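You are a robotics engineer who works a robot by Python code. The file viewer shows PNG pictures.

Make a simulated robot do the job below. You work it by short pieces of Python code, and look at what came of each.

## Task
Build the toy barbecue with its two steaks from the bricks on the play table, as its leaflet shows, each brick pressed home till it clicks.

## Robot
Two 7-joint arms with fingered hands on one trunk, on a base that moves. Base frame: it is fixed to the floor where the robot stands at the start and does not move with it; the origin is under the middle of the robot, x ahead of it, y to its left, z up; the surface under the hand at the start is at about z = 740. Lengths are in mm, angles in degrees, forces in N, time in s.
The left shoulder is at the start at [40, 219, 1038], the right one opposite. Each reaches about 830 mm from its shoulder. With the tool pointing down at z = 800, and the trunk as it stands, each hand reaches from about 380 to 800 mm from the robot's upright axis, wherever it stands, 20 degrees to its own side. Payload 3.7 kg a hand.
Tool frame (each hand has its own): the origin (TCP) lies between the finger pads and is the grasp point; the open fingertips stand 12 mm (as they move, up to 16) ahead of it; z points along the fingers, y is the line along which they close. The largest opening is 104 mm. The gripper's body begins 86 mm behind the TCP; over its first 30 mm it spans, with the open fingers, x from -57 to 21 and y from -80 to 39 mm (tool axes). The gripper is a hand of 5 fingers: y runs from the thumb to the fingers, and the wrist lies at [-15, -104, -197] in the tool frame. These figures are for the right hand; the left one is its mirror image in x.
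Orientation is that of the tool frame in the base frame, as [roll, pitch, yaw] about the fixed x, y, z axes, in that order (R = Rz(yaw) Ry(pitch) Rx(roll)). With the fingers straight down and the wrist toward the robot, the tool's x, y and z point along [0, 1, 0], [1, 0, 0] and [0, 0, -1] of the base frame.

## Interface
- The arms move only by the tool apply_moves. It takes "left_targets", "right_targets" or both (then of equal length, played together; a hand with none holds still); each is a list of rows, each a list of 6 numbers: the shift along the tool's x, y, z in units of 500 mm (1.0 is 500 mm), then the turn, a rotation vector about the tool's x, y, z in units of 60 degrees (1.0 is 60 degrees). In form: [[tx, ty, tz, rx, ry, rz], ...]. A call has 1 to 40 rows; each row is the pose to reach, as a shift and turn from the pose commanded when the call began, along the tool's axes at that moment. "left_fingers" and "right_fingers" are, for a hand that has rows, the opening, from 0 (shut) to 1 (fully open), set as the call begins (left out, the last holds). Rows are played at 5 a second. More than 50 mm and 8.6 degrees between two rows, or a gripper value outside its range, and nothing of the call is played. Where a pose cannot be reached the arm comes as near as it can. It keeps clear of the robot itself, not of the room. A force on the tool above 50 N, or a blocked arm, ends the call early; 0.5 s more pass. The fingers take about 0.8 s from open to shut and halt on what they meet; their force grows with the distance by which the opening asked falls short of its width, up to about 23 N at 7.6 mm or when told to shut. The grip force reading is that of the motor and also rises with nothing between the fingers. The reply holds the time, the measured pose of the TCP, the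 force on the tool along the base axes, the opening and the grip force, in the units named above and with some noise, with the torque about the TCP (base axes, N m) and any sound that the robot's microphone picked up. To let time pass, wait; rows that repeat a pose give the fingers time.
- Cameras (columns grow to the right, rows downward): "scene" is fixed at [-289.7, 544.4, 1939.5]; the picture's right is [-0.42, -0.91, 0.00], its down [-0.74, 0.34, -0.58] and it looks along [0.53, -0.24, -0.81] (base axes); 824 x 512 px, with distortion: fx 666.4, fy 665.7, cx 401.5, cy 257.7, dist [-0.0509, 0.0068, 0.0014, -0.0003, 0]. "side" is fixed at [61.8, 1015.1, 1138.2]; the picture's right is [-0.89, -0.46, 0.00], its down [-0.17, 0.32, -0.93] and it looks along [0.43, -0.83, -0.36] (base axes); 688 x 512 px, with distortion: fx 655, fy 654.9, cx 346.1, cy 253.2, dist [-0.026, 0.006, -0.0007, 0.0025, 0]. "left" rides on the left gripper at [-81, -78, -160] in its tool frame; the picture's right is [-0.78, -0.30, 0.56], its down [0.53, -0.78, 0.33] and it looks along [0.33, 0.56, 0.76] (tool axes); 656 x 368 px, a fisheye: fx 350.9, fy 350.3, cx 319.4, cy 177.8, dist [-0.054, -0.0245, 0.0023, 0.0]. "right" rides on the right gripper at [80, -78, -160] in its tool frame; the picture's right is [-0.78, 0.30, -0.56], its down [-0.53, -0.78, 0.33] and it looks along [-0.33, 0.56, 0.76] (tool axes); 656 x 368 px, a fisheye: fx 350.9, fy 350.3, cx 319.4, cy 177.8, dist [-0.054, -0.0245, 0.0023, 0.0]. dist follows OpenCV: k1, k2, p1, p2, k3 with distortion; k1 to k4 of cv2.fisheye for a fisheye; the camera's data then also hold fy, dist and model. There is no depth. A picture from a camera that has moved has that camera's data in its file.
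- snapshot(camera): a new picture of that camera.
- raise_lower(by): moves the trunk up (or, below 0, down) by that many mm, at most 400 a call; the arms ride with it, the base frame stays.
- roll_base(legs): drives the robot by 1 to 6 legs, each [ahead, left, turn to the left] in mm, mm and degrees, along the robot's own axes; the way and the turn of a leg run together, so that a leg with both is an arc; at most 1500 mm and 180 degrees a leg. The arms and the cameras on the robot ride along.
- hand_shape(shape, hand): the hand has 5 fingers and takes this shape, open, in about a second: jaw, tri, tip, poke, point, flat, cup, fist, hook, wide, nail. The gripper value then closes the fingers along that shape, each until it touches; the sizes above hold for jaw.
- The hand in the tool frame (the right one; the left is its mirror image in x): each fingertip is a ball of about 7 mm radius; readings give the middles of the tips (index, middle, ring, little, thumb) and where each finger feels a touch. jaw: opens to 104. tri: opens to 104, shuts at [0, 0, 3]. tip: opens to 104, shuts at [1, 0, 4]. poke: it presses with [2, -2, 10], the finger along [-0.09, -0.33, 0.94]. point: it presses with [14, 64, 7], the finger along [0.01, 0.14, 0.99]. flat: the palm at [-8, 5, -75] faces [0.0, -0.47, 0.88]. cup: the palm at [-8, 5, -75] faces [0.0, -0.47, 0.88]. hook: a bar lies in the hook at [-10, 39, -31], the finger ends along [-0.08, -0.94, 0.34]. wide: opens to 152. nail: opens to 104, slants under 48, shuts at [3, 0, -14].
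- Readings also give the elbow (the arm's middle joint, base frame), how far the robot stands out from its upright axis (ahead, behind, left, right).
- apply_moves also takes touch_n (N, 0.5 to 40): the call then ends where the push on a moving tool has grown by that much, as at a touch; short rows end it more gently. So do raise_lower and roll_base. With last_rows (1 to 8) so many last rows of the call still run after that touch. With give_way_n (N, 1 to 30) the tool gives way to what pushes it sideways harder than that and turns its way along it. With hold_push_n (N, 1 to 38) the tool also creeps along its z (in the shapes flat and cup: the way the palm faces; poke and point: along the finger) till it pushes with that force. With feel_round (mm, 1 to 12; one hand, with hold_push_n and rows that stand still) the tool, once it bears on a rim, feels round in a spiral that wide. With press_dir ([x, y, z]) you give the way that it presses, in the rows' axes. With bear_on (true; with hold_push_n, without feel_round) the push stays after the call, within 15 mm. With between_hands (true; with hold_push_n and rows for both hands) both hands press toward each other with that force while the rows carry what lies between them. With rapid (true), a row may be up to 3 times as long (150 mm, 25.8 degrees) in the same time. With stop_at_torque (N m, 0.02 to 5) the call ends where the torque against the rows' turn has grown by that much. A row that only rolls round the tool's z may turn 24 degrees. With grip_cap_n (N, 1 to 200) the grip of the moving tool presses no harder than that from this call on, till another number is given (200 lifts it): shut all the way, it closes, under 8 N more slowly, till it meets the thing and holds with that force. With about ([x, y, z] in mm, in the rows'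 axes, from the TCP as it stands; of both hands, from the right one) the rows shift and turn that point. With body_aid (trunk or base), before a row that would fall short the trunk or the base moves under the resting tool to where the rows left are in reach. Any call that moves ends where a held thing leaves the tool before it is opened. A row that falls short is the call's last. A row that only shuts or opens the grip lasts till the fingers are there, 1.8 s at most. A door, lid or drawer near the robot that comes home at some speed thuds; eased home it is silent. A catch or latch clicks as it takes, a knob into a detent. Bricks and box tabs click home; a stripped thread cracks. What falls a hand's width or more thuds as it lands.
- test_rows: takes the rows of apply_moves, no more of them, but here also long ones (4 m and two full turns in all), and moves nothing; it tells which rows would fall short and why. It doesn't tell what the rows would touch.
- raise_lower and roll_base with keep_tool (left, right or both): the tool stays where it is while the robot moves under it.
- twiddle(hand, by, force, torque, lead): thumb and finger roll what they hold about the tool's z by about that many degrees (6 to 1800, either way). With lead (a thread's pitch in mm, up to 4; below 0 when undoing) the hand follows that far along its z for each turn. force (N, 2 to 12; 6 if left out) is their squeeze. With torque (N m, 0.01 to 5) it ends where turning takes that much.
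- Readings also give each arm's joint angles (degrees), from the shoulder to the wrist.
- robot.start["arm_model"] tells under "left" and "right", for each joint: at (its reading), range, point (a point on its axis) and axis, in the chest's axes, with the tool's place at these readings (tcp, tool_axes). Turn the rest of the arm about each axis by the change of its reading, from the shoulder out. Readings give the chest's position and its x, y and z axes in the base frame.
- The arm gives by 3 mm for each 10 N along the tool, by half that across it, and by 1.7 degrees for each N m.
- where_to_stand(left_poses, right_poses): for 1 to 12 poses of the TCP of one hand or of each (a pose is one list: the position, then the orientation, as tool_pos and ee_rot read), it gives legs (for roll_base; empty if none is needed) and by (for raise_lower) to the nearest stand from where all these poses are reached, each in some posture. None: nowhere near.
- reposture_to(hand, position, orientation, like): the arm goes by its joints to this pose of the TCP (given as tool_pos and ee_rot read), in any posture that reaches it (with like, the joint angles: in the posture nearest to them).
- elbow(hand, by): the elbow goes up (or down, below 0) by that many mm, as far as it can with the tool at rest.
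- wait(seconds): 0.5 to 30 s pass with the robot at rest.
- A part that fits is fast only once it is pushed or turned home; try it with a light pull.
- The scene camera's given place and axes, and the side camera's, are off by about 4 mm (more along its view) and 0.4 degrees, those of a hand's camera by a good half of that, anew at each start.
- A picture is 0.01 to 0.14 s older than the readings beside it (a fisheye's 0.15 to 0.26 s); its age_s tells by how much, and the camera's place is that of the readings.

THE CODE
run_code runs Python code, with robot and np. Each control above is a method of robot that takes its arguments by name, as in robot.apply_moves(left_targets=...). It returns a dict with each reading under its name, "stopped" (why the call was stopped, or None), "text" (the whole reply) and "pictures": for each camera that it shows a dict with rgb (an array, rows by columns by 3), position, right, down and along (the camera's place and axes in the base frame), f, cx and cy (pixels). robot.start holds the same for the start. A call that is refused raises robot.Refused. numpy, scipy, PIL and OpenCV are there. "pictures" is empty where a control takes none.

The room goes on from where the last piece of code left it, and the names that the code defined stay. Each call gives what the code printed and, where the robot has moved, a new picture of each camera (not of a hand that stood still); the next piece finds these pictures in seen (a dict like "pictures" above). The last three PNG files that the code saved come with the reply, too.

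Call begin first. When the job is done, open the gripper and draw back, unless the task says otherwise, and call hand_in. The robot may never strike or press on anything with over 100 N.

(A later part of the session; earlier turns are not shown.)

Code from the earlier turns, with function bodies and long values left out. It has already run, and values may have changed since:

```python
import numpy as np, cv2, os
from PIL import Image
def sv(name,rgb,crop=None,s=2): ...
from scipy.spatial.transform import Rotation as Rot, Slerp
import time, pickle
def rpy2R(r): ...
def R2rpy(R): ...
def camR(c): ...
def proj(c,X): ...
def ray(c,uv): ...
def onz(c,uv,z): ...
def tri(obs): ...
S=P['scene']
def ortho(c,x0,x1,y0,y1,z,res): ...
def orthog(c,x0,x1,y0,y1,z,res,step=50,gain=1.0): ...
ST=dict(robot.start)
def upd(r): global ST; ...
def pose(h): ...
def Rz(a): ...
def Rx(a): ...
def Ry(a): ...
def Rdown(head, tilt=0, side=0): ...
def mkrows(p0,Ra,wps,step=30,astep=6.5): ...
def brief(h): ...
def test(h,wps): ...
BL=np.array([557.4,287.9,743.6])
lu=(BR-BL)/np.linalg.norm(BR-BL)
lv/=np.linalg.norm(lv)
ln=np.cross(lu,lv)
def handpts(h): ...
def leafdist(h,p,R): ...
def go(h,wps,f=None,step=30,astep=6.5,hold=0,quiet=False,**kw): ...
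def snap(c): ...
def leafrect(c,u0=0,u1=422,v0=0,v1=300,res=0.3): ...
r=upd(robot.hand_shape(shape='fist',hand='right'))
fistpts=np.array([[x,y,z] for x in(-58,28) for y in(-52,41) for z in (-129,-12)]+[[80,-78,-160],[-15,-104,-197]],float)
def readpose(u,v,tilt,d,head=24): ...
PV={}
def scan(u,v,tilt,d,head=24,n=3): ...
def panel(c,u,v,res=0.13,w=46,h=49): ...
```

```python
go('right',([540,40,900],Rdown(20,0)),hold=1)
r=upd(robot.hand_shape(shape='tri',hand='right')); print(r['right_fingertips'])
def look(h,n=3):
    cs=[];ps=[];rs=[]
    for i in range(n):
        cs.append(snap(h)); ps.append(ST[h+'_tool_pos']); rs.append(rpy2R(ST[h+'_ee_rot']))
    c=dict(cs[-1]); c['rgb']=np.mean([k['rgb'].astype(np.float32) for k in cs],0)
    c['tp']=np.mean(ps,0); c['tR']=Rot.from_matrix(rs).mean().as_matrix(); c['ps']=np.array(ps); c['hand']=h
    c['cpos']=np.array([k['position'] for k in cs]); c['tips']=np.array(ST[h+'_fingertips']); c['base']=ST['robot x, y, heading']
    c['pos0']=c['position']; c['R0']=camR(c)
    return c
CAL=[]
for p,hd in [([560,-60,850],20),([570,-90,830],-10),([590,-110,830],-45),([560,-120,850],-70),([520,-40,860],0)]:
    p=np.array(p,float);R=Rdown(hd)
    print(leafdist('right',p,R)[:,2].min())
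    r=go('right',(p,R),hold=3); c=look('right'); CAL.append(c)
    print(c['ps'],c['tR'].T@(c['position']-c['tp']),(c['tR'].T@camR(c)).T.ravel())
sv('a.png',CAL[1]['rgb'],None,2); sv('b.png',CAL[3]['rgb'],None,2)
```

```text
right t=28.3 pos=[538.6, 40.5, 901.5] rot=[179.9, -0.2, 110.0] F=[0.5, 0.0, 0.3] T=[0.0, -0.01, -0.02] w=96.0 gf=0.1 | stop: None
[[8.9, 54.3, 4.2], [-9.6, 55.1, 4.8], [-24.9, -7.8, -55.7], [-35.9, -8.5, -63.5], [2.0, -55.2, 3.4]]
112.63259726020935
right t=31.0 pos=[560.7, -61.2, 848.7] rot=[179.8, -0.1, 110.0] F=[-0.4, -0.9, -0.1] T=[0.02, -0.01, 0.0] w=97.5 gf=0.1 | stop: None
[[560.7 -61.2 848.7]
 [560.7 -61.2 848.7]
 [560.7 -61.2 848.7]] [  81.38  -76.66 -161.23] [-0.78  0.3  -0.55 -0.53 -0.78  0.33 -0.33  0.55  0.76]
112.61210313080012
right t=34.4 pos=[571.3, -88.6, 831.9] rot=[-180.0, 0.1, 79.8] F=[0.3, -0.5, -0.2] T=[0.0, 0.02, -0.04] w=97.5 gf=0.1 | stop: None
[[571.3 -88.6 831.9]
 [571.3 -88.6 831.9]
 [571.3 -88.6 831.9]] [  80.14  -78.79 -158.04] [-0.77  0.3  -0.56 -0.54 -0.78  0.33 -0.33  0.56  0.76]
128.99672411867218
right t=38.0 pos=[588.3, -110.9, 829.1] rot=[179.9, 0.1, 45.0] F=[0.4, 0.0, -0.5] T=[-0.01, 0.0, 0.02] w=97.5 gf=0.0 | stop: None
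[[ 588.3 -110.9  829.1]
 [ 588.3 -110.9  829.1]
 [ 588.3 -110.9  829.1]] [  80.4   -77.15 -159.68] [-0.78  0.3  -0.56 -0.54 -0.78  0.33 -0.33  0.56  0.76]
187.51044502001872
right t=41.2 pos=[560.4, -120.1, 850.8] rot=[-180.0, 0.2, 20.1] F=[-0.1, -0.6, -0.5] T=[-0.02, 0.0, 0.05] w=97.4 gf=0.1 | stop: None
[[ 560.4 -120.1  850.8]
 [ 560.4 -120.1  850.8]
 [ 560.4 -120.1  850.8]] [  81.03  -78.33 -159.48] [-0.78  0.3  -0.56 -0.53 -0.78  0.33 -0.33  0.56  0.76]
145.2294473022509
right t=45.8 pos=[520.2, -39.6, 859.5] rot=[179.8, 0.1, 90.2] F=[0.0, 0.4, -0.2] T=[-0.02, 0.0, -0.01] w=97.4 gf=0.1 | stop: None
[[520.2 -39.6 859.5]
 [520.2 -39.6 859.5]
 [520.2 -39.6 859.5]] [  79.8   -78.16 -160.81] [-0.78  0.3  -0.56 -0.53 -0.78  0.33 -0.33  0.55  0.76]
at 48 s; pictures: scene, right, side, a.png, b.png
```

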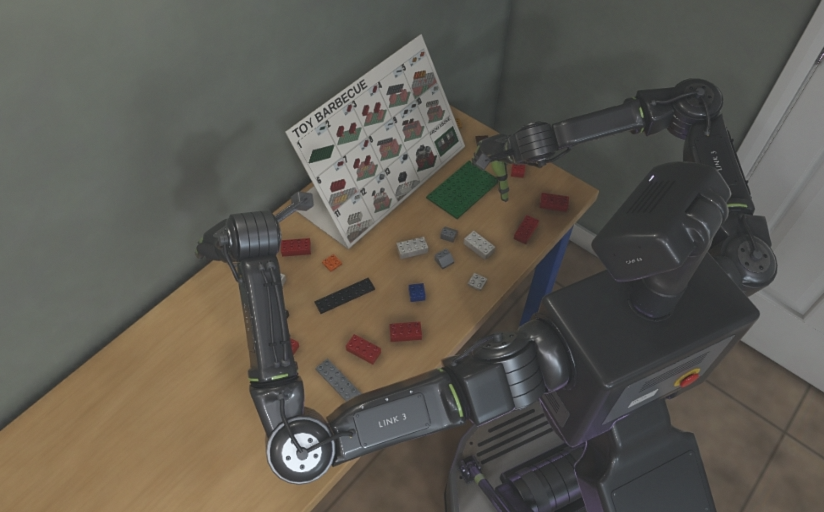

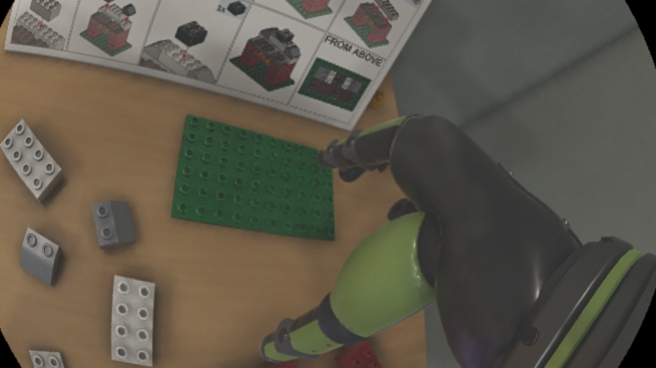

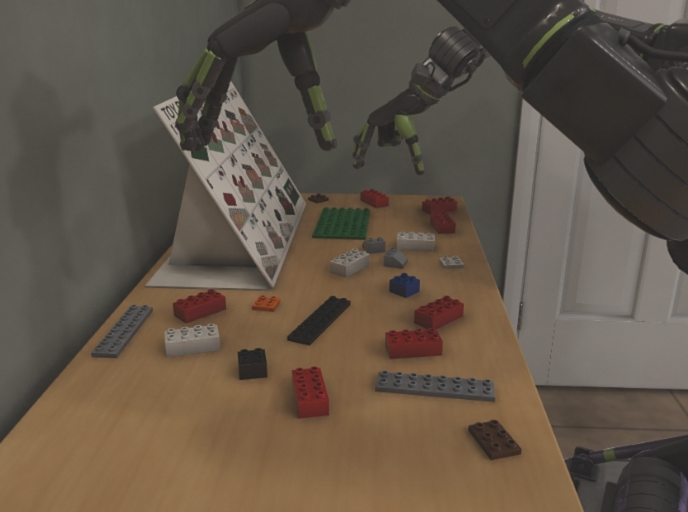

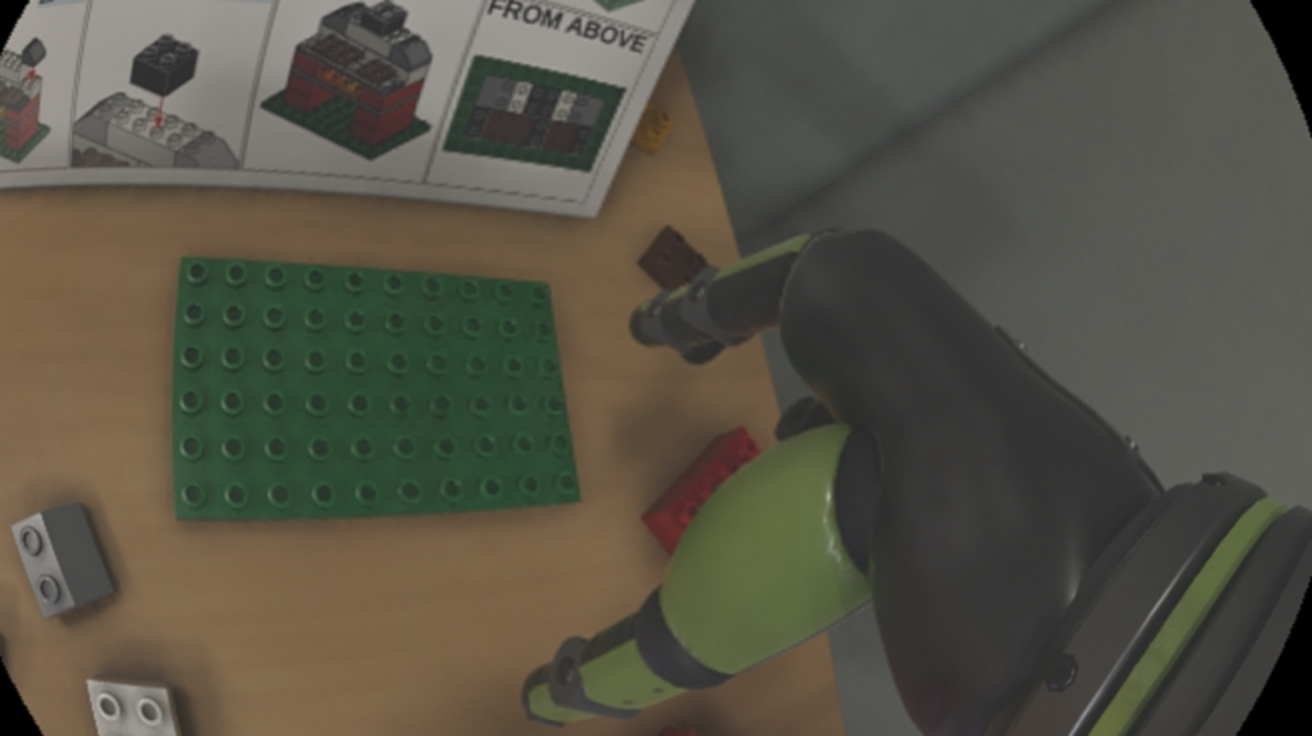

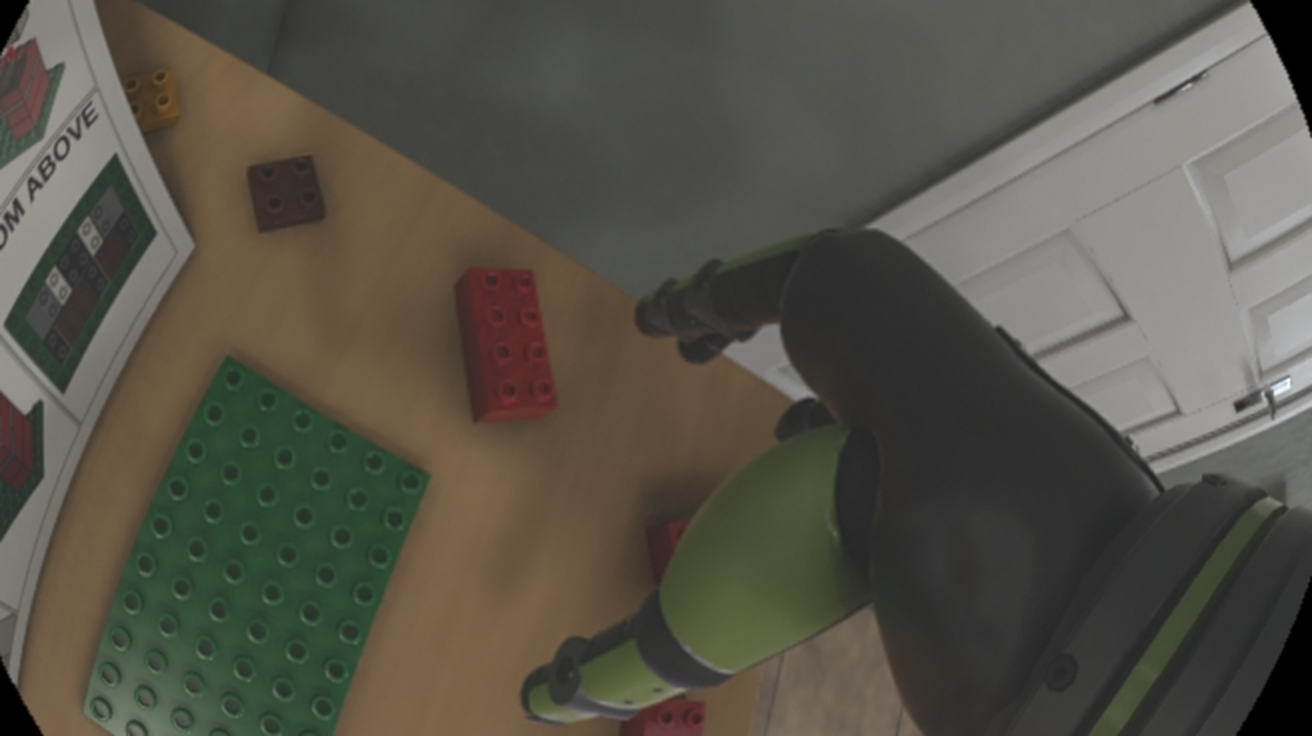

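```python
from scipy.ndimage import map_coordinates, gaussian_filter
from scipy.optimize import least_squares
G=dict(pitch=16.0,gap=0.2,H=19.2,h=6.4,sh=4.4,ro=4.7,ri=3.1,base=3.2)
def mk(nx,ny,H,slope=False):
    return dict(nx=nx,ny=ny,H=H,slope=slope)
def studs_of(m):
    p=G['pitch']; s=[((i-(m['nx']-1)/2)*p,(j-(m['ny']-1)/2)*p) for i in range(m['nx']) for j in range(m['ny'])]
    if m['slope']: s=[q for q in s if q[0]<0]   # slope falls toward +x
    return np.array(s)
def polyh(m):
    a=m['nx']*G['pitch']/2-G['gap']/2; b=m['ny']*G['pitch']/2-G['gap']/2; H=m['H']
    prof=[(-a,0),(a,0),(a,H),(-a,H)] if not m['slope'] else [(-a,0),(a,0),(a,m.get('lip',3.2)),(0,H),(-a,H)]
    n=len(prof); planes=[];edges=[]
    for k in range(n):
        (x0,z0),(x1,z1)=prof[k],prof[(k+1)%n]; nn=np.array([z1-z0,0,-(x1-x0)]); nn=nn/np.linalg.norm(nn); planes.append((nn,nn@[x0,0,z0]))
    planes+=[(np.array([0,-1.,0]),b),(np.array([0,1.,0]),b)]
    for k in range(n):
        (x0,z0),(x1,z1)=prof[k],prof[(k+1)%n]
        edges.append(((x0,-b,z0),(x1,-b,z1),k,n)); edges.append(((x0,b,z0),(x1,b,z1),k,n+1)); edges.append(((x0,-b,z0),(x0,b,z0),k,(k-1)%n))
    return planes,edges
def occluded(m,X,C,eps=0.25,studs=True):
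    # X points, C camera, both in the frame of m
    planes,_=polyh(m); D=C-X; t0=np.zeros(len(X)); t1=np.ones(len(X))
    for nn,d in planes:
        num=(d-eps)-X@nn; den=D@nn; t=num/np.where(abs(den)<1e-9,1e-9,den)
        t1=np.where(den>0,np.minimum(t1,t),t1); t0=np.where(den<=0,np.maximum(t0,t),t0)
    occ=t0<t1
    if studs:
        s=studs_of(m); dz=np.where(abs(D[:,2])<1e-6,1e-6,D[:,2])
        ta=np.clip((m['H']-X[:,2])/dz,0,1); tb=np.clip((m['H']+G['sh']-0.3-X[:,2])/dz,0,1)
        A=X[:,:2]+D[:,:2]*ta[:,None]; B=X[:,:2]+D[:,:2]*tb[:,None]; AB=B-A; L=(AB**2).sum(1)+1e-9
        t=np.clip(((s[None]-A[:,None])*AB[:,None]).sum(2)/L[:,None],0,1)
        dd=np.linalg.norm(A[:,None]+t[...,None]*AB[:,None]-s[None],axis=2).min(1)
        occ|=(dd<G['ro']+0.7)&(abs(tb-ta)>1e-6)
    return occ
def samples(m,C,ds=1.5,nst=14):
    planes,edges=polyh(m); ff=[(C@nn-d)>0 for nn,d in planes]; Ps=[];Ts=[];K=[]
    for a,b,i,j in edges:
        if not(ff[i] or ff[j]): continue
        a=np.array(a,float);b=np.array(b,float);L=np.linalg.norm(b-a)
        if L<4: continue
        n=max(2,int((L-3)/ds)); t=np.linspace(1.5/L,1-1.5/L,n)
        Ps.append(a+t[:,None]*(b-a)); Ts.append(np.tile((b-a)/L,(n,1))); K+=[0 if ff[i]!=ff[j] else 1]*n
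    an=np.arange(nst)*2*np.pi/nst
    for sx,sy in studs_of(m):
        for r,k in((G['ro'],2),(G['ri'],3)):
            Ps.append(np.c_[sx+r*np.cos(an),sy+r*np.sin(an),np.full(nst,m['H']+G['sh'])]); Ts.append(np.c_[-np.sin(an),np.cos(an),0*an]); K+=[k]*nst
    Ps=np.vstack(Ps);Ts=np.vstack(Ts);K=np.array(K); v=~occluded(m,Ps,C)
    return Ps[v],Ts[v],K[v]
def Tm(p,R):
    T=np.eye(4);T[:3,:3]=R;T[:3,3]=p;return T
def app(T,X): return np.asarray(X)@T[:3,:3].T+T[:3,3]
def inv(T): return Tm(-T[:3,:3].T@T[:3,3],T[:3,:3].T)
def dT(x): return Tm(x[:3],Rot.from_rotvec(np.radians(x[3:6])).as_matrix())
def Txy(x,y,z,yaw): return Tm([x,y,z],Rz(yaw))
def setcam(c,T):
    c=dict(c); c['position']=T[:3,3].copy(); c['right'],c['down'],c['along']=T[:3,0].copy(),T[:3,1].copy(),T[:3,2].copy(); return c
def camT(c): return Tm(c['position'],camR(c))
def handmask(c):
    if 'mask' in c: return c['mask']
    Hh,W=c['rgb'].shape[:2]; M=np.zeros((Hh,W),np.uint8)
    if c['model']=='fisheye':
        yy,xx=np.mgrid[:Hh,:W]; M[np.hypot(xx-c['cx'],yy-c['cy'])>330]=1
        s=1 if c['hand']=='right' else -1
        pl=np.array([(385,150),(398,116),(440,108),(480,140),(590,232),(656,232),(656,368),(430,368),(430,300),(385,300)],float)
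        if s<0: pl[:,0]=2*319.4-pl[:,0]
        cv2.fillPoly(M,[pl.astype(np.int32)],1)
        cc=setcam(c,inv(Tm(c['tp'],c['tR']))@camT(c)); tips=c['tips']
        def cap(a,b,ra,rb):
            for t in np.linspace(0,1,25):
                X=np.array(a)*(1-t)+np.array(b)*t; uv=proj(cc,X)[0]; r=(ra*(1-t)+rb*t)/np.linalg.norm(X-cc['position'])*351
                cv2.circle(M,(int(round(uv[0])),int(round(uv[1]))),int(r+2.5),1,-1)
        c['cc']=cc; c['cap']=None
        for a,b,ra,rb in fingercaps(tips,s): cap(a,b,ra,rb)
    M[:3]=1;M[-3:]=1;M[:,:3]=1;M[:,-3:]=1
    c['mask']=M; return M
def fingercaps(tips,s):
    out=[]; th=tips[4]; tb=np.array([-3*s,-25,-100.]); mid=th*0.55+tb*0.45+[0,-6,0]
    out+=[(th,mid,8,12),(mid,tb,17,20)]
    for k in range(4):
        kb=np.array([s*(6-17*k),30,-80.]); mid=tips[k]*0.5+kb*0.5+[0,12 if tips[k][2]>-30 else 25,3]
        out+=[(tips[k],mid,8.5,11),(mid,kb,11,12)]
    return out
def gimg(c):
    if 'g' not in c: c['g']=[gaussian_filter(np.asarray(c['rgb'],np.float32)[...,k],0.5) for k in range(3)]
    return c['g']
def match(c,m,T,rad,others=(),kinds=(0,1,2,3),usemask=True):
    C=app(inv(T),c['position']); Ps,Ts,K=samples(m,C); v=np.isin(K,kinds); Ps,Ts,K=Ps[v],Ts[v],K[v]
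    W=app(T,Ps); uv=proj(c,W); t=proj(c,app(T,Ps+0.3*Ts))-uv; tl=np.linalg.norm(t,axis=1)+1e-9; t/=tl[:,None]; n=np.c_[-t[:,1],t[:,0]]
    Hh,Wd=c['rgb'].shape[:2]; ok=(uv[:,0]>3)&(uv[:,0]<Wd-4)&(uv[:,1]>3)&(uv[:,1]<Hh-4)
    if usemask: ok&=handmask(c)[np.clip(uv[:,1],0,Hh-1).astype(int),np.clip(uv[:,0],0,Wd-1).astype(int)]==0
    for mo,To in others:
        Ti=inv(To); ok&=~occluded(mo,app(Ti,W),app(Ti,c['position']),eps=-0.8 if mo.get('grow') else 0.25)
    Ps,K,uv,n,t=Ps[ok],K[ok],uv[ok],n[ok],t[ok]
    if len(Ps)==0: return Ps,uv,n,np.zeros(0),K
    ss=np.arange(-rad-0.5,rad+0.51,0.25); g=gimg(c); gr=0
    for ch in g:
        pr=0
        for o in(-0.8,0,0.8):
            xy=uv[:,None]+ss[None,:,None]*n[:,None]+o*t[:,None]
            pr=pr+map_coordinates(ch,[xy[...,1],xy[...,0]],order=1,mode='nearest')/3
        gr=gr+(pr[:,4:]-pr[:,:-4])**2
    gr=np.sqrt(gr); s2=ss[2:-2]; gr=gaussian_filter(gr,(0,1.2),mode='nearest')
    pk=np.zeros_like(gr,bool); pk[:,1:-1]=(gr[:,1:-1]>=gr[:,:-2])&(gr[:,1:-1]>gr[:,2:])
    sc=gr*pk*np.exp(-0.5*(s2/(0.8*rad))**2); k=np.clip(sc.argmax(1),1,len(s2)-2); ii=np.arange(len(k))
    a,b,d=gr[ii,k-1],gr[ii,k],gr[ii,k+1]; off=s2[k]+0.25*np.clip(0.5*(a-d)/np.minimum(a-2*b+d,-1e-6),-1,1)
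    w=np.clip((b-1.5)/12,0,1)*(sc.max(1)>0)*np.array([1,0.7,0.35,0.45])[K]
    return Ps,uv+off[:,None]*n,n,w,K
def fit(views,m,T0,free=(0,1,5),rads=(6,4,2.5,1.5,1.5),others=(),prior=None,kinds=None,verbose=False):
    # T = T0*dT(x), x in the part's own frame
    x=np.zeros(6); free=list(free)
    for rad in rads:
        T=T0@dT(x); kk=kinds or ((0,1) if rad>3 else (0,1,2,3)); Ms=[match(c,m,T,rad,others,kk) for c in views]
        def res(z,raw=False):
            y=x.copy(); y[free]=z; T=T0@dT(y); o=[]
            for c,(Ps,uv,n,w,K) in zip(views,Ms):
                if len(Ps): 
                    e=((proj(c,app(T,Ps))-uv)*n).sum(1); o.append(e if raw else e*np.sqrt(w)*np.sqrt(1/(1+(e0[len(o)]/sig)**2)))
            if raw: return o
            if prior is not None: o.append((y/np.array(prior))[free]*1.0)
            return np.concatenate(o)
        for sig in (rad*0.6,max(0.35,rad*0.25),max(0.35,rad*0.2)):
            e0=res(x[free],True); so=least_squares(res,x[free],method='lm'); x[free]=so.x
    e=np.concatenate(res(x[free],True)); w=np.concatenate([M[3] for M in Ms if len(M[0])])
    info=dict(x=x,n=len(e),rms=np.sqrt((w*np.minimum(e**2,1)).sum()/w.sum()),inl=(w*(abs(e)<0.6)).sum(),sd=np.sqrt(np.diag(np.linalg.inv(so.jac.T@so.jac))),Ms=Ms)
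    return T0@dT(x),info
def overlay(c,items,s=4,pad=14,box=None,gain=1.4,showmask=False):
    uvs=[]
    for m,T in items:
        Ps,Ts,K=samples(m,app(inv(T),c['position']),1.2,16); uvs.append((proj(c,app(T,Ps)),K))
    al=np.vstack([u for u,k in uvs]); Hh,W=c['rgb'].shape[:2]
    if box is None: box=(max(0,int(al[:,0].min())-pad),max(0,int(al[:,1].min())-pad),min(W,int(al[:,0].max())+pad),min(Hh,int(al[:,1].max())+pad))
    x0,y0,x1,y1=box; rgb=np.asarray(c['rgb'],np.float32).copy()
    if showmask: rgb[...,2]+=handmask(c)*50
    im=np.clip(cv2.resize(rgb[y0:y1,x0:x1],None,fx=s,fy=s,interpolation=cv2.INTER_CUBIC)*gain,0,255).astype(np.uint8)
    for uv,K in uvs:
        for (u,v),k in zip(uv,K):
            if k==3: continue
            q=(int(round((u-x0+0.5)*s-0.5)),int(round((v-y0+0.5)*s-0.5)))
            cv2.rectangle(im,q,(q[0]+(s>3),q[1]+(s>3)),(0,255,255) if k<2 else (255,255,0),-1)
    return im
def tile(ims,name,W=1400):
    rows=[];cur=[];w=0
    for im in ims:
        if w+im.shape[1]>W and cur: rows.append(cur);cur=[];w=0
        cur.append(im);w+=im.shape[1]
    rows.append(cur); Wd=max(sum(i.shape[1] for i in r) for r in rows); out=np.zeros((sum(max(i.shape[0] for i in r) for r in rows),Wd,3),np.uint8); y=0
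    for r in rows:
        x=0
        for i in r: out[y:y+i.shape[0],x:x+i.shape[1]]=i; x+=i.shape[1]
        y+=max(i.shape[0] for i in r)
    Image.fromarray(out).save(name)
def yawof(T): return np.degrees(np.arctan2(T[1,0],T[0,0]))
def desc(T): return 'xyz=%s rpy=%s'%(T[:3,3],R2rpy(T[:3,:3]))
MB=mk(10,6,3.2); TB0=Txy(603.2,-27.8,741,-67.1)
ims=[]
for c in CAL:
    T,i=fit([c],MB,TB0,free=(0,1,2,5),rads=(8,5,3)); T,i=fit([c],MB,T,free=range(6),rads=(3,2,1.5,1.5)); c['TB']=T
    print(desc(T),i['n'],i['rms'],i['sd']); ims.append(overlay(c,[(MB,T)],3,showmask=True))
tile(ims[:4],'a.png')
```

```text
xyz=[601.64 -26.47 746.67] rpy=[  0.93   0.45 -67.15] 2098 0.5378236635480138 [0.09 0.16 0.33 0.23 0.21 0.1 ]
xyz=[602.12 -25.41 744.99] rpy=[  0.4    0.21 -67.18] 2114 0.4326522393038199 [0.07 0.08 0.24 0.23 0.17 0.07]
xyz=[604.35 -25.17 744.97] rpy=[  0.44  -0.11 -67.32] 1910 0.4240268109123976 [0.06 0.05 0.2  0.33 0.2  0.06]
xyz=[605.65 -24.56 744.69] rpy=[  0.68  -0.64 -67.15] 1669 0.40831095688168406 [0.07 0.05 0.28 0.41 0.3  0.06]
xyz=[600.67 -25.76 747.23] rpy=[  0.48   0.39 -67.19] 2047 0.4928976774191106 [0.18 0.21 0.46 0.28 0.25 0.11]
at 48 s; pictures: a.png
```

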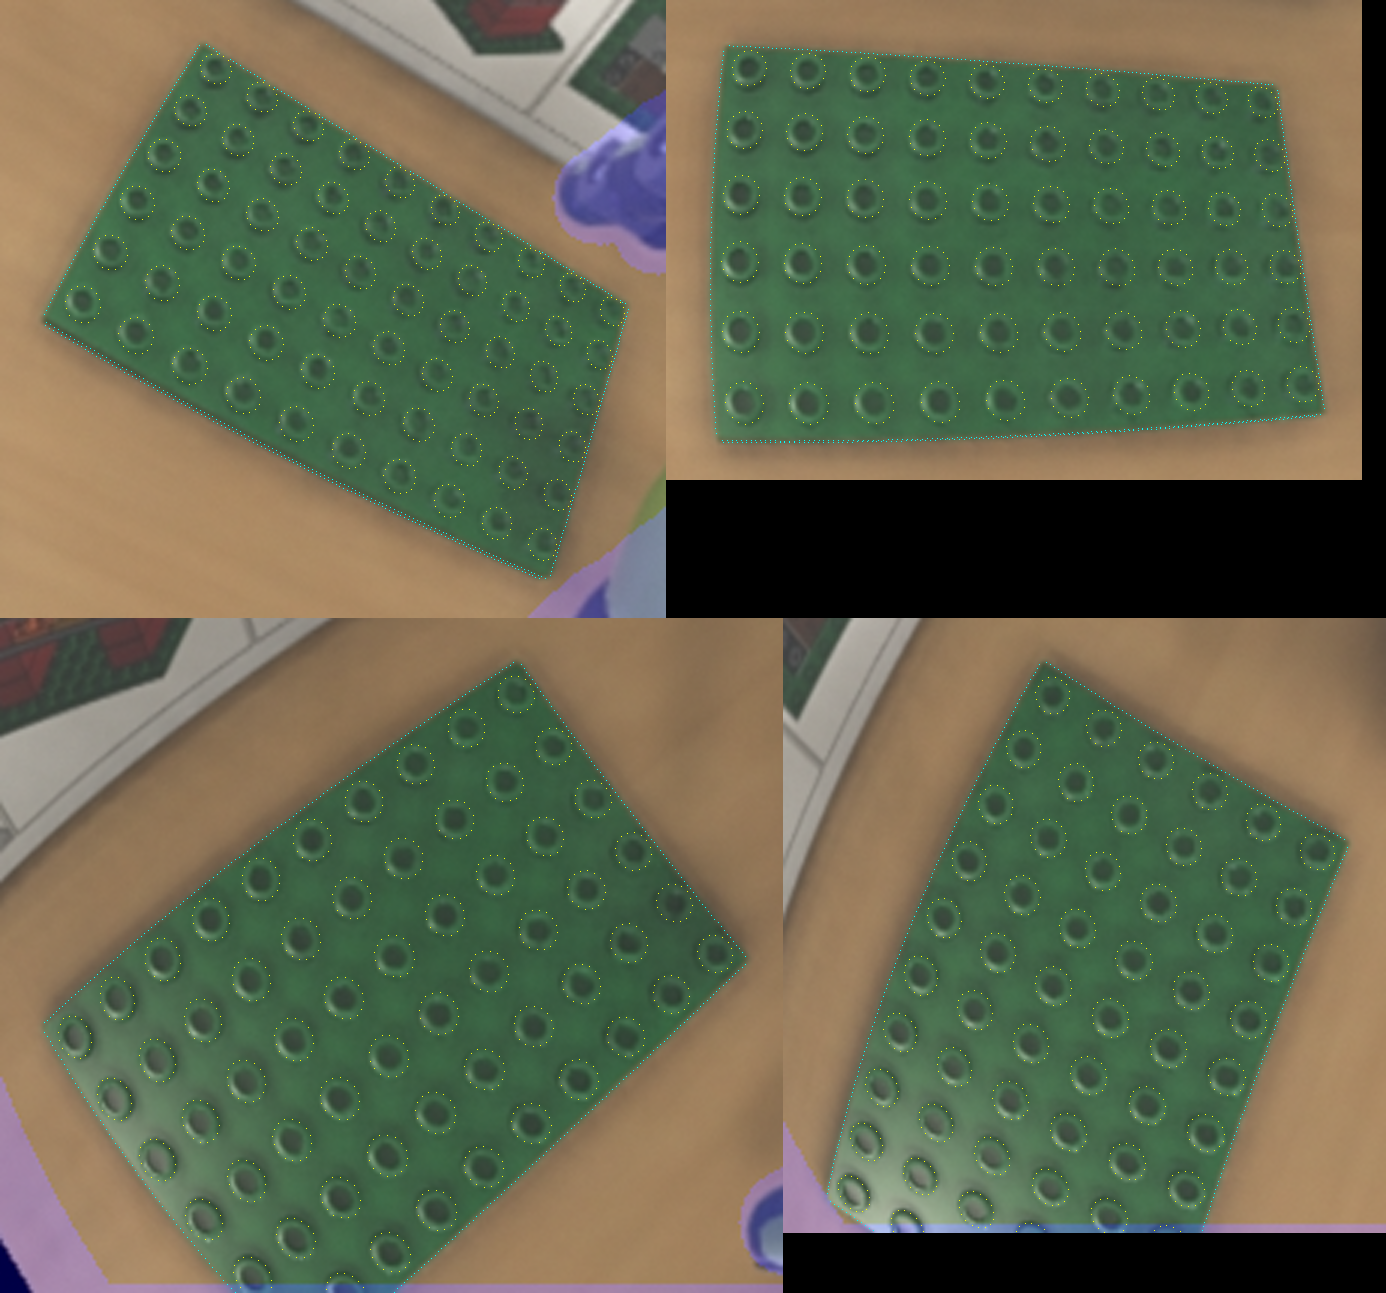

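```python
HE={'right':np.zeros(6),'left':np.zeros(6)}
def corr(c,he=None):
    he=HE[c['hand']] if he is None else he
    handmask(c) if False else None
    return setcam(c,Tm(c['pos0'],c['R0'])@dT(he))
def bundle(views,objs,he0,z0,rads=(3,2,1.5,1.5),geo=True,jit=None,hepri=(3,3,3,.5,.5,.5)):
    # objs: list of dict(m,x,y,yaw,key)
    he=he0.copy(); keys=sorted({o['key'] for o in objs}); nv=len(views)
    for c in views: handmask(c); gimg(c)
    J=np.zeros((nv,6))
    for rad in rads:
        Ms=[]
        for vi,c in enumerate(views):
            cc=corr(c,he); cc=setcam(cc,camT(cc)@dT(J[vi]))
            for oi,o in enumerate(objs):
                M=match(cc,o['m'],Txy(o['x'],o['y'],z0,o['yaw']),rad)
                if len(M[0])>40: Ms.append((vi,oi,M))
        x0=np.r_[he,z0,G['sh'],[G[k] for k in keys],np.ravel([[o['x'],o['y'],o['yaw']] for o in objs]),J.ravel() if jit else []]
        nk=len(keys); no=len(objs); sh0=G['sh']
        def res(x,W=None):
            out=[]; JJ=x[8+nk+3*no:].reshape(-1,6) if jit else np.zeros((nv,6))
            cs=[setcam(c,Tm(c['pos0'],c['R0'])@dT(x[:6])@dT(JJ[vi])) for vi,c in enumerate(views)]
            for vi,oi,(Ps,uv,n,w,K) in Ms:
                o=objs[oi]; H=x[8+keys.index(o['key'])] if geo else o['m']['H']; Q=Ps.copy(); Q[:,2]=np.where(K>=2,H+(x[7] if geo else sh0),Ps[:,2]*H/o['m']['H'])
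                q=x[8+nk+3*oi:8+nk+3*oi+3]
                out.append(((proj(cs[vi],app(Txy(q[0],q[1],x[6],q[2]),Q))-uv)*n).sum(1))
            e=np.concatenate(out)
            if W is None: return e
            return np.r_[e*W,x[:6]/np.array(hepri),(x[7:8+nk]-x0[7:8+nk])*0.01,(JJ/np.array(jit)).ravel() if jit else []]
        w=np.concatenate([M[2][3] for M in Ms]); x=x0
        for sig in (rad*0.5,0.35):
            e=res(x); W=np.sqrt(w/(1+(e/sig)**2)); so=least_squares(res,x,args=(W,),method='lm',max_nfev=6*len(x)); x=so.x
        he=x[:6]; z0=x[6]
        if geo:
            G['sh']=x[7]
            for k,v in zip(keys,x[8:8+nk]): G[k]=v
        for oi,o in enumerate(objs): o['x'],o['y'],o['yaw']=x[8+nk+3*oi:8+nk+3*oi+3]; o['m']['H']=G[o['key']]
        if jit: J=x[8+nk+3*no:].reshape(-1,6)
        e=res(x); print('he',he,'z0 %.2f sh %.2f'%(z0,G['sh']),{k:round(G[k],2) for k in keys},'rms %.3f'%np.sqrt((w*np.minimum(e*e,1)).sum()/w.sum()))
    print('sd',np.sqrt(np.diag(np.linalg.inv(so.jac.T@so.jac)))[:8+nk])
    return he,z0,J
objs=[dict(m=MB,x=603,y=-25.5,yaw=-67.2,key='base')]
he,z0,J=bundle(CAL,objs,np.zeros(6),745,rads=(5,3,2,1.5))
print(objs)
for c in CAL:
    T,i=fit([corr(c,he)],MB,Txy(objs[0]['x'],objs[0]['y'],z0,objs[0]['yaw']),free=range(6),rads=(2,1.5,1.5)); print(desc(T),i['rms'])
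Image.fromarray(orthog(corr(CAL[4],he),330,800,-300,250,z0+19.2,0.5,gain=1.4)).save('a.png')
```

```text
he [ 2.72 -1.34  2.02 -0.17 -0.39 -0.31] z0 743.41 sh 5.43 {'base': np.float64(4.22)} rms 0.768
he [ 3.03 -2.24  2.25 -0.25 -0.28 -0.38] z0 744.80 sh 5.51 {'base': np.float64(3.27)} rms 0.695
he [ 3.06 -2.35  2.38 -0.27 -0.14 -0.19] z0 745.48 sh 5.37 {'base': np.float64(2.94)} rms 0.595
he [ 2.92 -2.28  2.35 -0.26 -0.01 -0.01] z0 745.78 sh 5.22 {'base': np.float64(2.85)} rms 0.531
sd [1.66 1.02 2.24 0.07 0.07 0.1  2.98 0.16 0.44]
[{'m': {'nx': 10, 'ny': 6, 'H': np.float64(2.853738362635408), 'slope': False}, 'x': np.float64(604.6724004427397), 'y': np.float64(-28.294175220356735), 'yaw': np.float64(-67.36027887152721), 'key': 'base'}]
xyz=[605.17 -27.83 746.44] rpy=[  1.35  -0.09 -67.21] 0.5454483223473431
xyz=[604.68 -28.25 745.27] rpy=[  0.52   0.06 -67.34] 0.43206417283327797
xyz=[604.91 -28.82 745.68] rpy=[  0.33  -0.09 -67.46] 0.4197356718798347
xyz=[604.63 -28.06 745.46] rpy=[  0.51  -0.56 -67.29] 0.4054579910521292
xyz=[603.45 -28.3  747.52] rpy=[  0.46   0.25 -67.35] 0.46696588936994665
at 48 s; pictures: a.png
```

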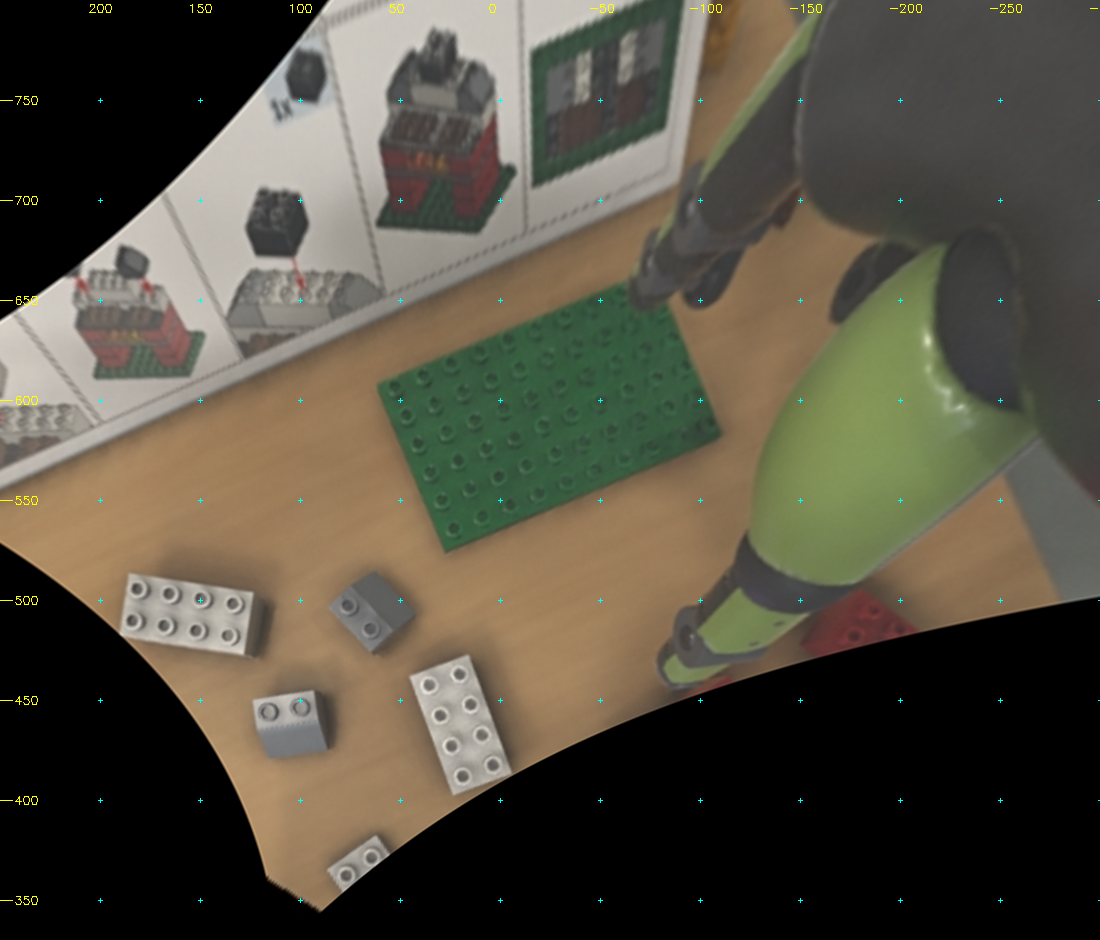

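```python
for i in range(6):
    r=upd(robot.wait(seconds=0.5)); c=snap('right'); print(r['right_tool_pos'],r['right_ee_rot'],ST['right_tool_pos'],c['position'],c['along']*100,ST['right_joint angles'],ST['robot x, y, heading'],r['right_ft_force'],c['age_s'])
def wl(h,p,R,f=None,n=3):
    go(h,(np.array(p,float),R),f=f,hold=3,quiet=True); return look(h,n)
for p,R in [([560,-40,810],Rdown(0,0)),([560,-40,820],Rdown(10,25)),([540,-70,830],Rdown(0,-10,15)),([560,-20,820],Rdown(-10,5,-20)),([560,-60,960],Rdown(0,0)),([600,-10,820],Rdown(-50,15,0)),([520,-10,820],Rdown(-20,0,0)),([500,60,820],Rdown(0,0,0))]:
    p=np.array(p,float); H=p+handpts('right')@R.T
    t=test('right',[(p,R)])['text'].split('\n')[0]
    print(leafdist('right',p,R)[:,2].min(),H[:,2].min(),t[:80])
    if t.startswith('every') and H[:,2].min()>780: CAL.append(wl('right',p,R))
print(len(CAL))
```

```text
[520.2, -39.8, 859.4] [179.8, 0.1, 90.1] [520.2, -39.8, 859.4] [ 441.2   40.2 1019.9] [ 55.87 -33.35 -75.95] [104.1, 24.6, -103.5, 103.8, -117.0, 73.8, -94.4] [-1.9, -1.3, 0.1] [-0.2, 0.0, 0.4] 0.214
[520.2, -39.8, 859.4] [179.8, 0.1, 90.1] [520.2, -39.8, 859.4] [ 441.2   40.2 1019.9] [ 55.87 -33.35 -75.94] [104.1, 24.6, -103.5, 103.8, -117.0, 73.8, -94.4] [-1.9, -1.3, 0.1] [0.2, 0.2, -0.5] 0.212
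[520.2, -39.8, 859.4] [179.8, 0.1, 90.1] [520.2, -39.8, 859.4] [ 441.2   40.2 1019.9] [ 55.87 -33.35 -75.95] [104.1, 24.6, -103.5, 103.8, -117.0, 73.8, -94.4] [-1.9, -1.3, 0.1] [0.0, 0.7, 0.5] 0.22
[520.2, -39.8, 859.4] [179.8, 0.1, 90.1] [520.2, -39.8, 859.4] [ 441.2   40.2 1019.9] [ 55.87 -33.35 -75.95] [104.1, 24.6, -103.5, 103.8, -117.0, 73.8, -94.4] [-1.9, -1.3, 0.1] [-0.2, 1.4, -0.2] 0.218
[520.2, -39.8, 859.4] [179.8, 0.1, 90.1] [520.2, -39.8, 859.4] [ 441.2   40.2 1019.9] [ 55.87 -33.35 -75.94] [104.1, 24.6, -103.5, 103.8, -117.0, 73.8, -94.4] [-1.9, -1.3, 0.1] [0.1, 0.4, 0.1] 0.216
[520.2, -39.8, 859.4] [179.8, 0.1, 90.1] [520.2, -39.8, 859.4] [ 441.2   40.2 1019.9] [ 55.87 -33.35 -75.94] [104.1, 24.6, -103.5, 103.8, -117.0, 73.8, -94.4] [-1.9, -1.3, 0.1] [-0.5, -0.3, -1.0] 0.237
88.62120620844897 799.0 every row is in reach
107.28447525621598 783.5278063800433 every row is in reach
121.41378689885389 804.7436255131962 every row is in reach
94.08148495974716 805.7355139759412 every row is in reach
170.8786152620111 949.0 every row is in reach
93.76883203036311 793.9657915415295 every row is in reach
124.19962017285468 809.0 every row is in reach
105.40335169865241 809.0 every row is in reach
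13
at 88 s; pictures: scene, right, side
```

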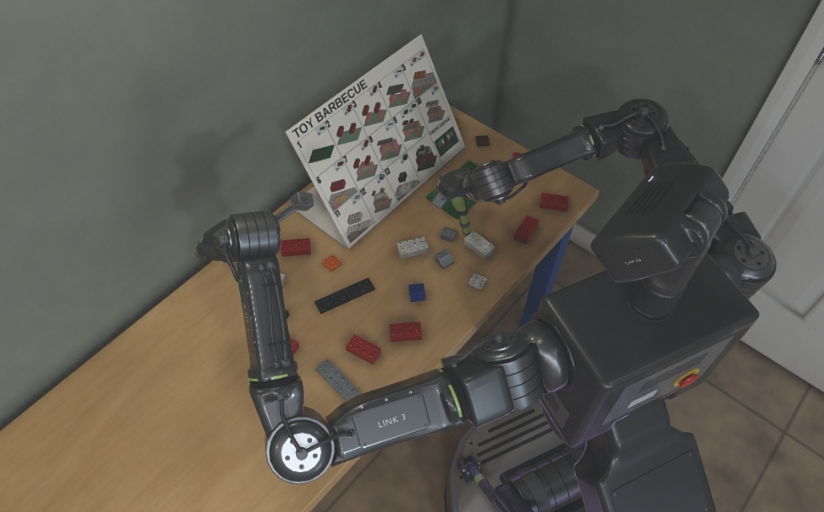

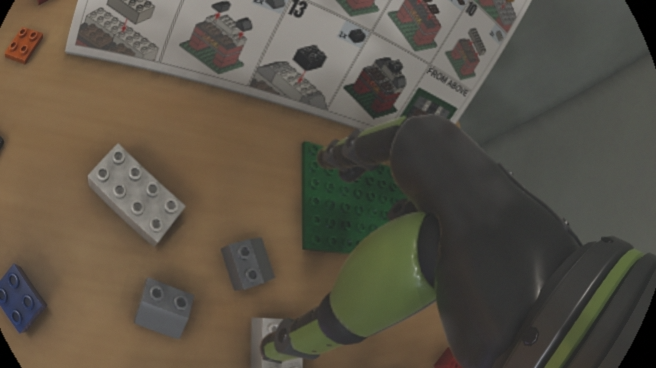

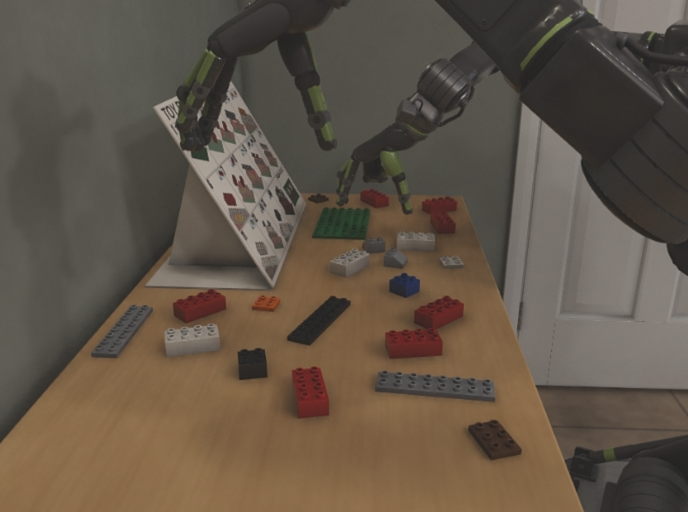

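```python
def bundle(views,objs,he0,z0,rads=(3,2,1.5,1.5),geo=True,jit=None,hepri=(2.5,2.5,2.5,.3,.3,.3),z0pri=None):
    he=he0.copy(); keys=sorted({o['key'] for o in objs}); nv=len(views)
    for c in views: handmask(c); gimg(c)
    J=np.zeros((nv,6))
    for rad in rads:
        Ms=[]
        for vi,c in enumerate(views):
            cc=corr(c,he); cc=setcam(cc,camT(cc)@dT(J[vi]))
            for oi,o in enumerate(objs):
                M=match(cc,o['m'],Txy(o['x'],o['y'],z0,o['yaw']),rad)
                if len(M[0])>60:
                    k=np.random.rand(len(M[0]))<np.where(M[4]<2,1,400/max(400,len(M[0]))*1.5); Ms.append((vi,oi,[a[k] for a in M]))
        nk=len(keys); no=len(objs); b=9+nk
        x0=np.r_[he,z0,G['sh'],G['pitch'],[G[k] for k in keys],np.ravel([[o['x'],o['y'],o['yaw']] for o in objs]),J.ravel() if jit else []]
        sh0=G['sh'];p0=G['pitch']
        def res(x,W=None):
            out=[]; JJ=x[b+3*no:].reshape(-1,6) if jit else np.zeros((nv,6))
            cs=[setcam(c,Tm(c['pos0'],c['R0'])@dT(x[:6])@dT(JJ[vi])) for vi,c in enumerate(views)]
            for vi,oi,(Ps,uv,n,w,K) in Ms:
                o=objs[oi]; Q=Ps.copy()
                if geo:
                    H=x[9+keys.index(o['key'])]; Q[:,2]=np.where(K>=2,H+x[7],Ps[:,2]*H/o['m']['H']); Q[:,:2]*=x[8]/p0
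                q=x[b+3*oi:b+3*oi+3]
                out.append(((proj(cs[vi],app(Txy(q[0],q[1],x[6],q[2]),Q))-uv)*n).sum(1))
            e=np.concatenate(out)
            if W is None: return e
            return np.r_[e*W*2,x[:6]/np.array(hepri),(x[7:b]-x0[7:b])*0.01,(JJ/np.array(jit)).ravel() if jit else [],[(x[6]-z0pri)*10] if z0pri else []]
        w=np.concatenate([M[2][3] for M in Ms]); x=x0.copy()
        for sig in (rad*0.5,0.4,0.35):
            e=res(x); W=np.sqrt(w/(1+(e/sig)**2)); r0=res(x,W); Jm=np.stack([(res(x+1e-3*np.eye(len(x))[k],W)-r0)/1e-3 for k in range(len(x))],1)
            x=x-np.linalg.solve(Jm.T@Jm,Jm.T@r0)
        he=x[:6]; z0=x[6]
        if geo:
            G['sh']=x[7];G['pitch']=x[8]
            for k,v in zip(keys,x[9:b]): G[k]=v
        for oi,o in enumerate(objs): o['x'],o['y'],o['yaw']=x[b+3*oi:b+3*oi+3]; o['m']['H']=G[o['key']]
        if jit: J=x[b+3*no:].reshape(-1,6)
        e=res(x); print('he',he,'z0 %.2f sh %.2f pitch %.3f'%(z0,G['sh'],G['pitch']),{k:round(float(G[k]),2) for k in keys},'rms %.3f'%np.sqrt((w*np.minimum(e*e,1)).sum()/w.sum()))
    print('sd',np.sqrt(np.diag(np.linalg.inv(Jm.T@Jm)))[:b])
    return he,z0,J
G['sh']=4.5; G['base']=3.2; MB['H']=3.2
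M24=mk(4,2,19.2)
vs=[corr(c,he) for c in CAL]
objs=[dict(m=MB,x=604.7,y=-28.3,yaw=-67.3,key='base')]
for x,y,yaw in [(494,157,84),(437,20,20),(618,-184,-30)]:
    T,i=fit(vs,M24,Txy(x,y,745,yaw),rads=(10,6,4,2.5,1.5)); print(desc(T),i['rms'],i['n']); objs.append(dict(m=M24,x=T[0,3],y=T[1,3],yaw=yawof(T),key='H'))
t0=time.time()
he,z0,J=bundle(CAL,objs,he,745,rads=(3,2,1.5,1.5),jit=(.5,.5,.5,.1,.1,.1)); print(J,time.time()-t0)
ims=[]
for k in (5,6,11,12):
    cc=corr(CAL[k],he); cc=setcam(cc,camT(cc)@dT(J[k]))
    for o in objs[1:3]: 
        try: ims.append(overlay(cc,[(o['m'],Txy(o['x'],o['y'],z0,o['yaw']))],5,pad=6,gain=1.2))
        except Exception as e: pass
tile(ims,'a.png')
```

```text
xyz=[494.1  157.43 745.  ] rpy=[ 0.    0.   81.35] 0.6376331775851697 2408
xyz=[438.17  20.13 745.  ] rpy=[ 0.    0.   20.08] 0.545200025481788 2199
xyz=[ 612.59 -181.92  745.  ] rpy=[  0.     0.   -34.28] 0.5840058403503466 1957
he [ 3.31 -2.56  2.53 -0.43 -0.18 -0.33] z0 745.13 sh 4.66 pitch 16.011 {'H': 17.55, 'base': 3.0} rms 0.585
he [ 1.55 -2.17  3.35 -0.41 -0.08 -0.31] z0 742.76 sh 4.58 pitch 16.025 {'H': 17.74, 'base': 3.79} rms 0.483
he [ 0.76 -1.63  3.85 -0.32 -0.01 -0.2 ] z0 741.53 sh 4.52 pitch 16.010 {'H': 18.02, 'base': 4.51} rms 0.433
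he [ 0.66 -1.05  3.89 -0.18  0.02 -0.12] z0 741.39 sh 4.42 pitch 15.967 {'H': 18.24, 'base': 5.22} rms 0.413
sd [0.56 0.53 0.81 0.08 0.06 0.09 0.8  0.05 0.04 0.09 0.08]
[[ 0.04  0.75  0.75 -0.02 -0.03 -0.04]
 [ 0.32 -0.47 -0.14  0.03  0.08 -0.02]
 [-0.05  0.11 -0.47  0.03  0.01 -0.03]
 [ 0.35 -0.37  0.2  -0.09  0.04  0.05]
 [-0.03 -0.3   0.68  0.03  0.02 -0.01]
 [ 1.07 -0.15  0.16  0.02  0.08 -0.04]
 [-0.14 -0.1  -0.29  0.03 -0.05  0.02]
 [-0.73  0.15  1.36 -0.07 -0.08  0.09]
 [-0.13  1.27 -0.58 -0.   -0.12 -0.09]
 [-0.06  0.04  0.13 -0.06  0.06 -0.  ]
 [-0.1  -0.32  0.55  0.08  0.08  0.02]
 [-0.69 -0.16 -1.14  0.02 -0.08  0.08]
 [ 0.17 -0.49 -1.04 -0.   -0.01 -0.04]] 6.812785387039185
at 88 s; pictures: a.png
```

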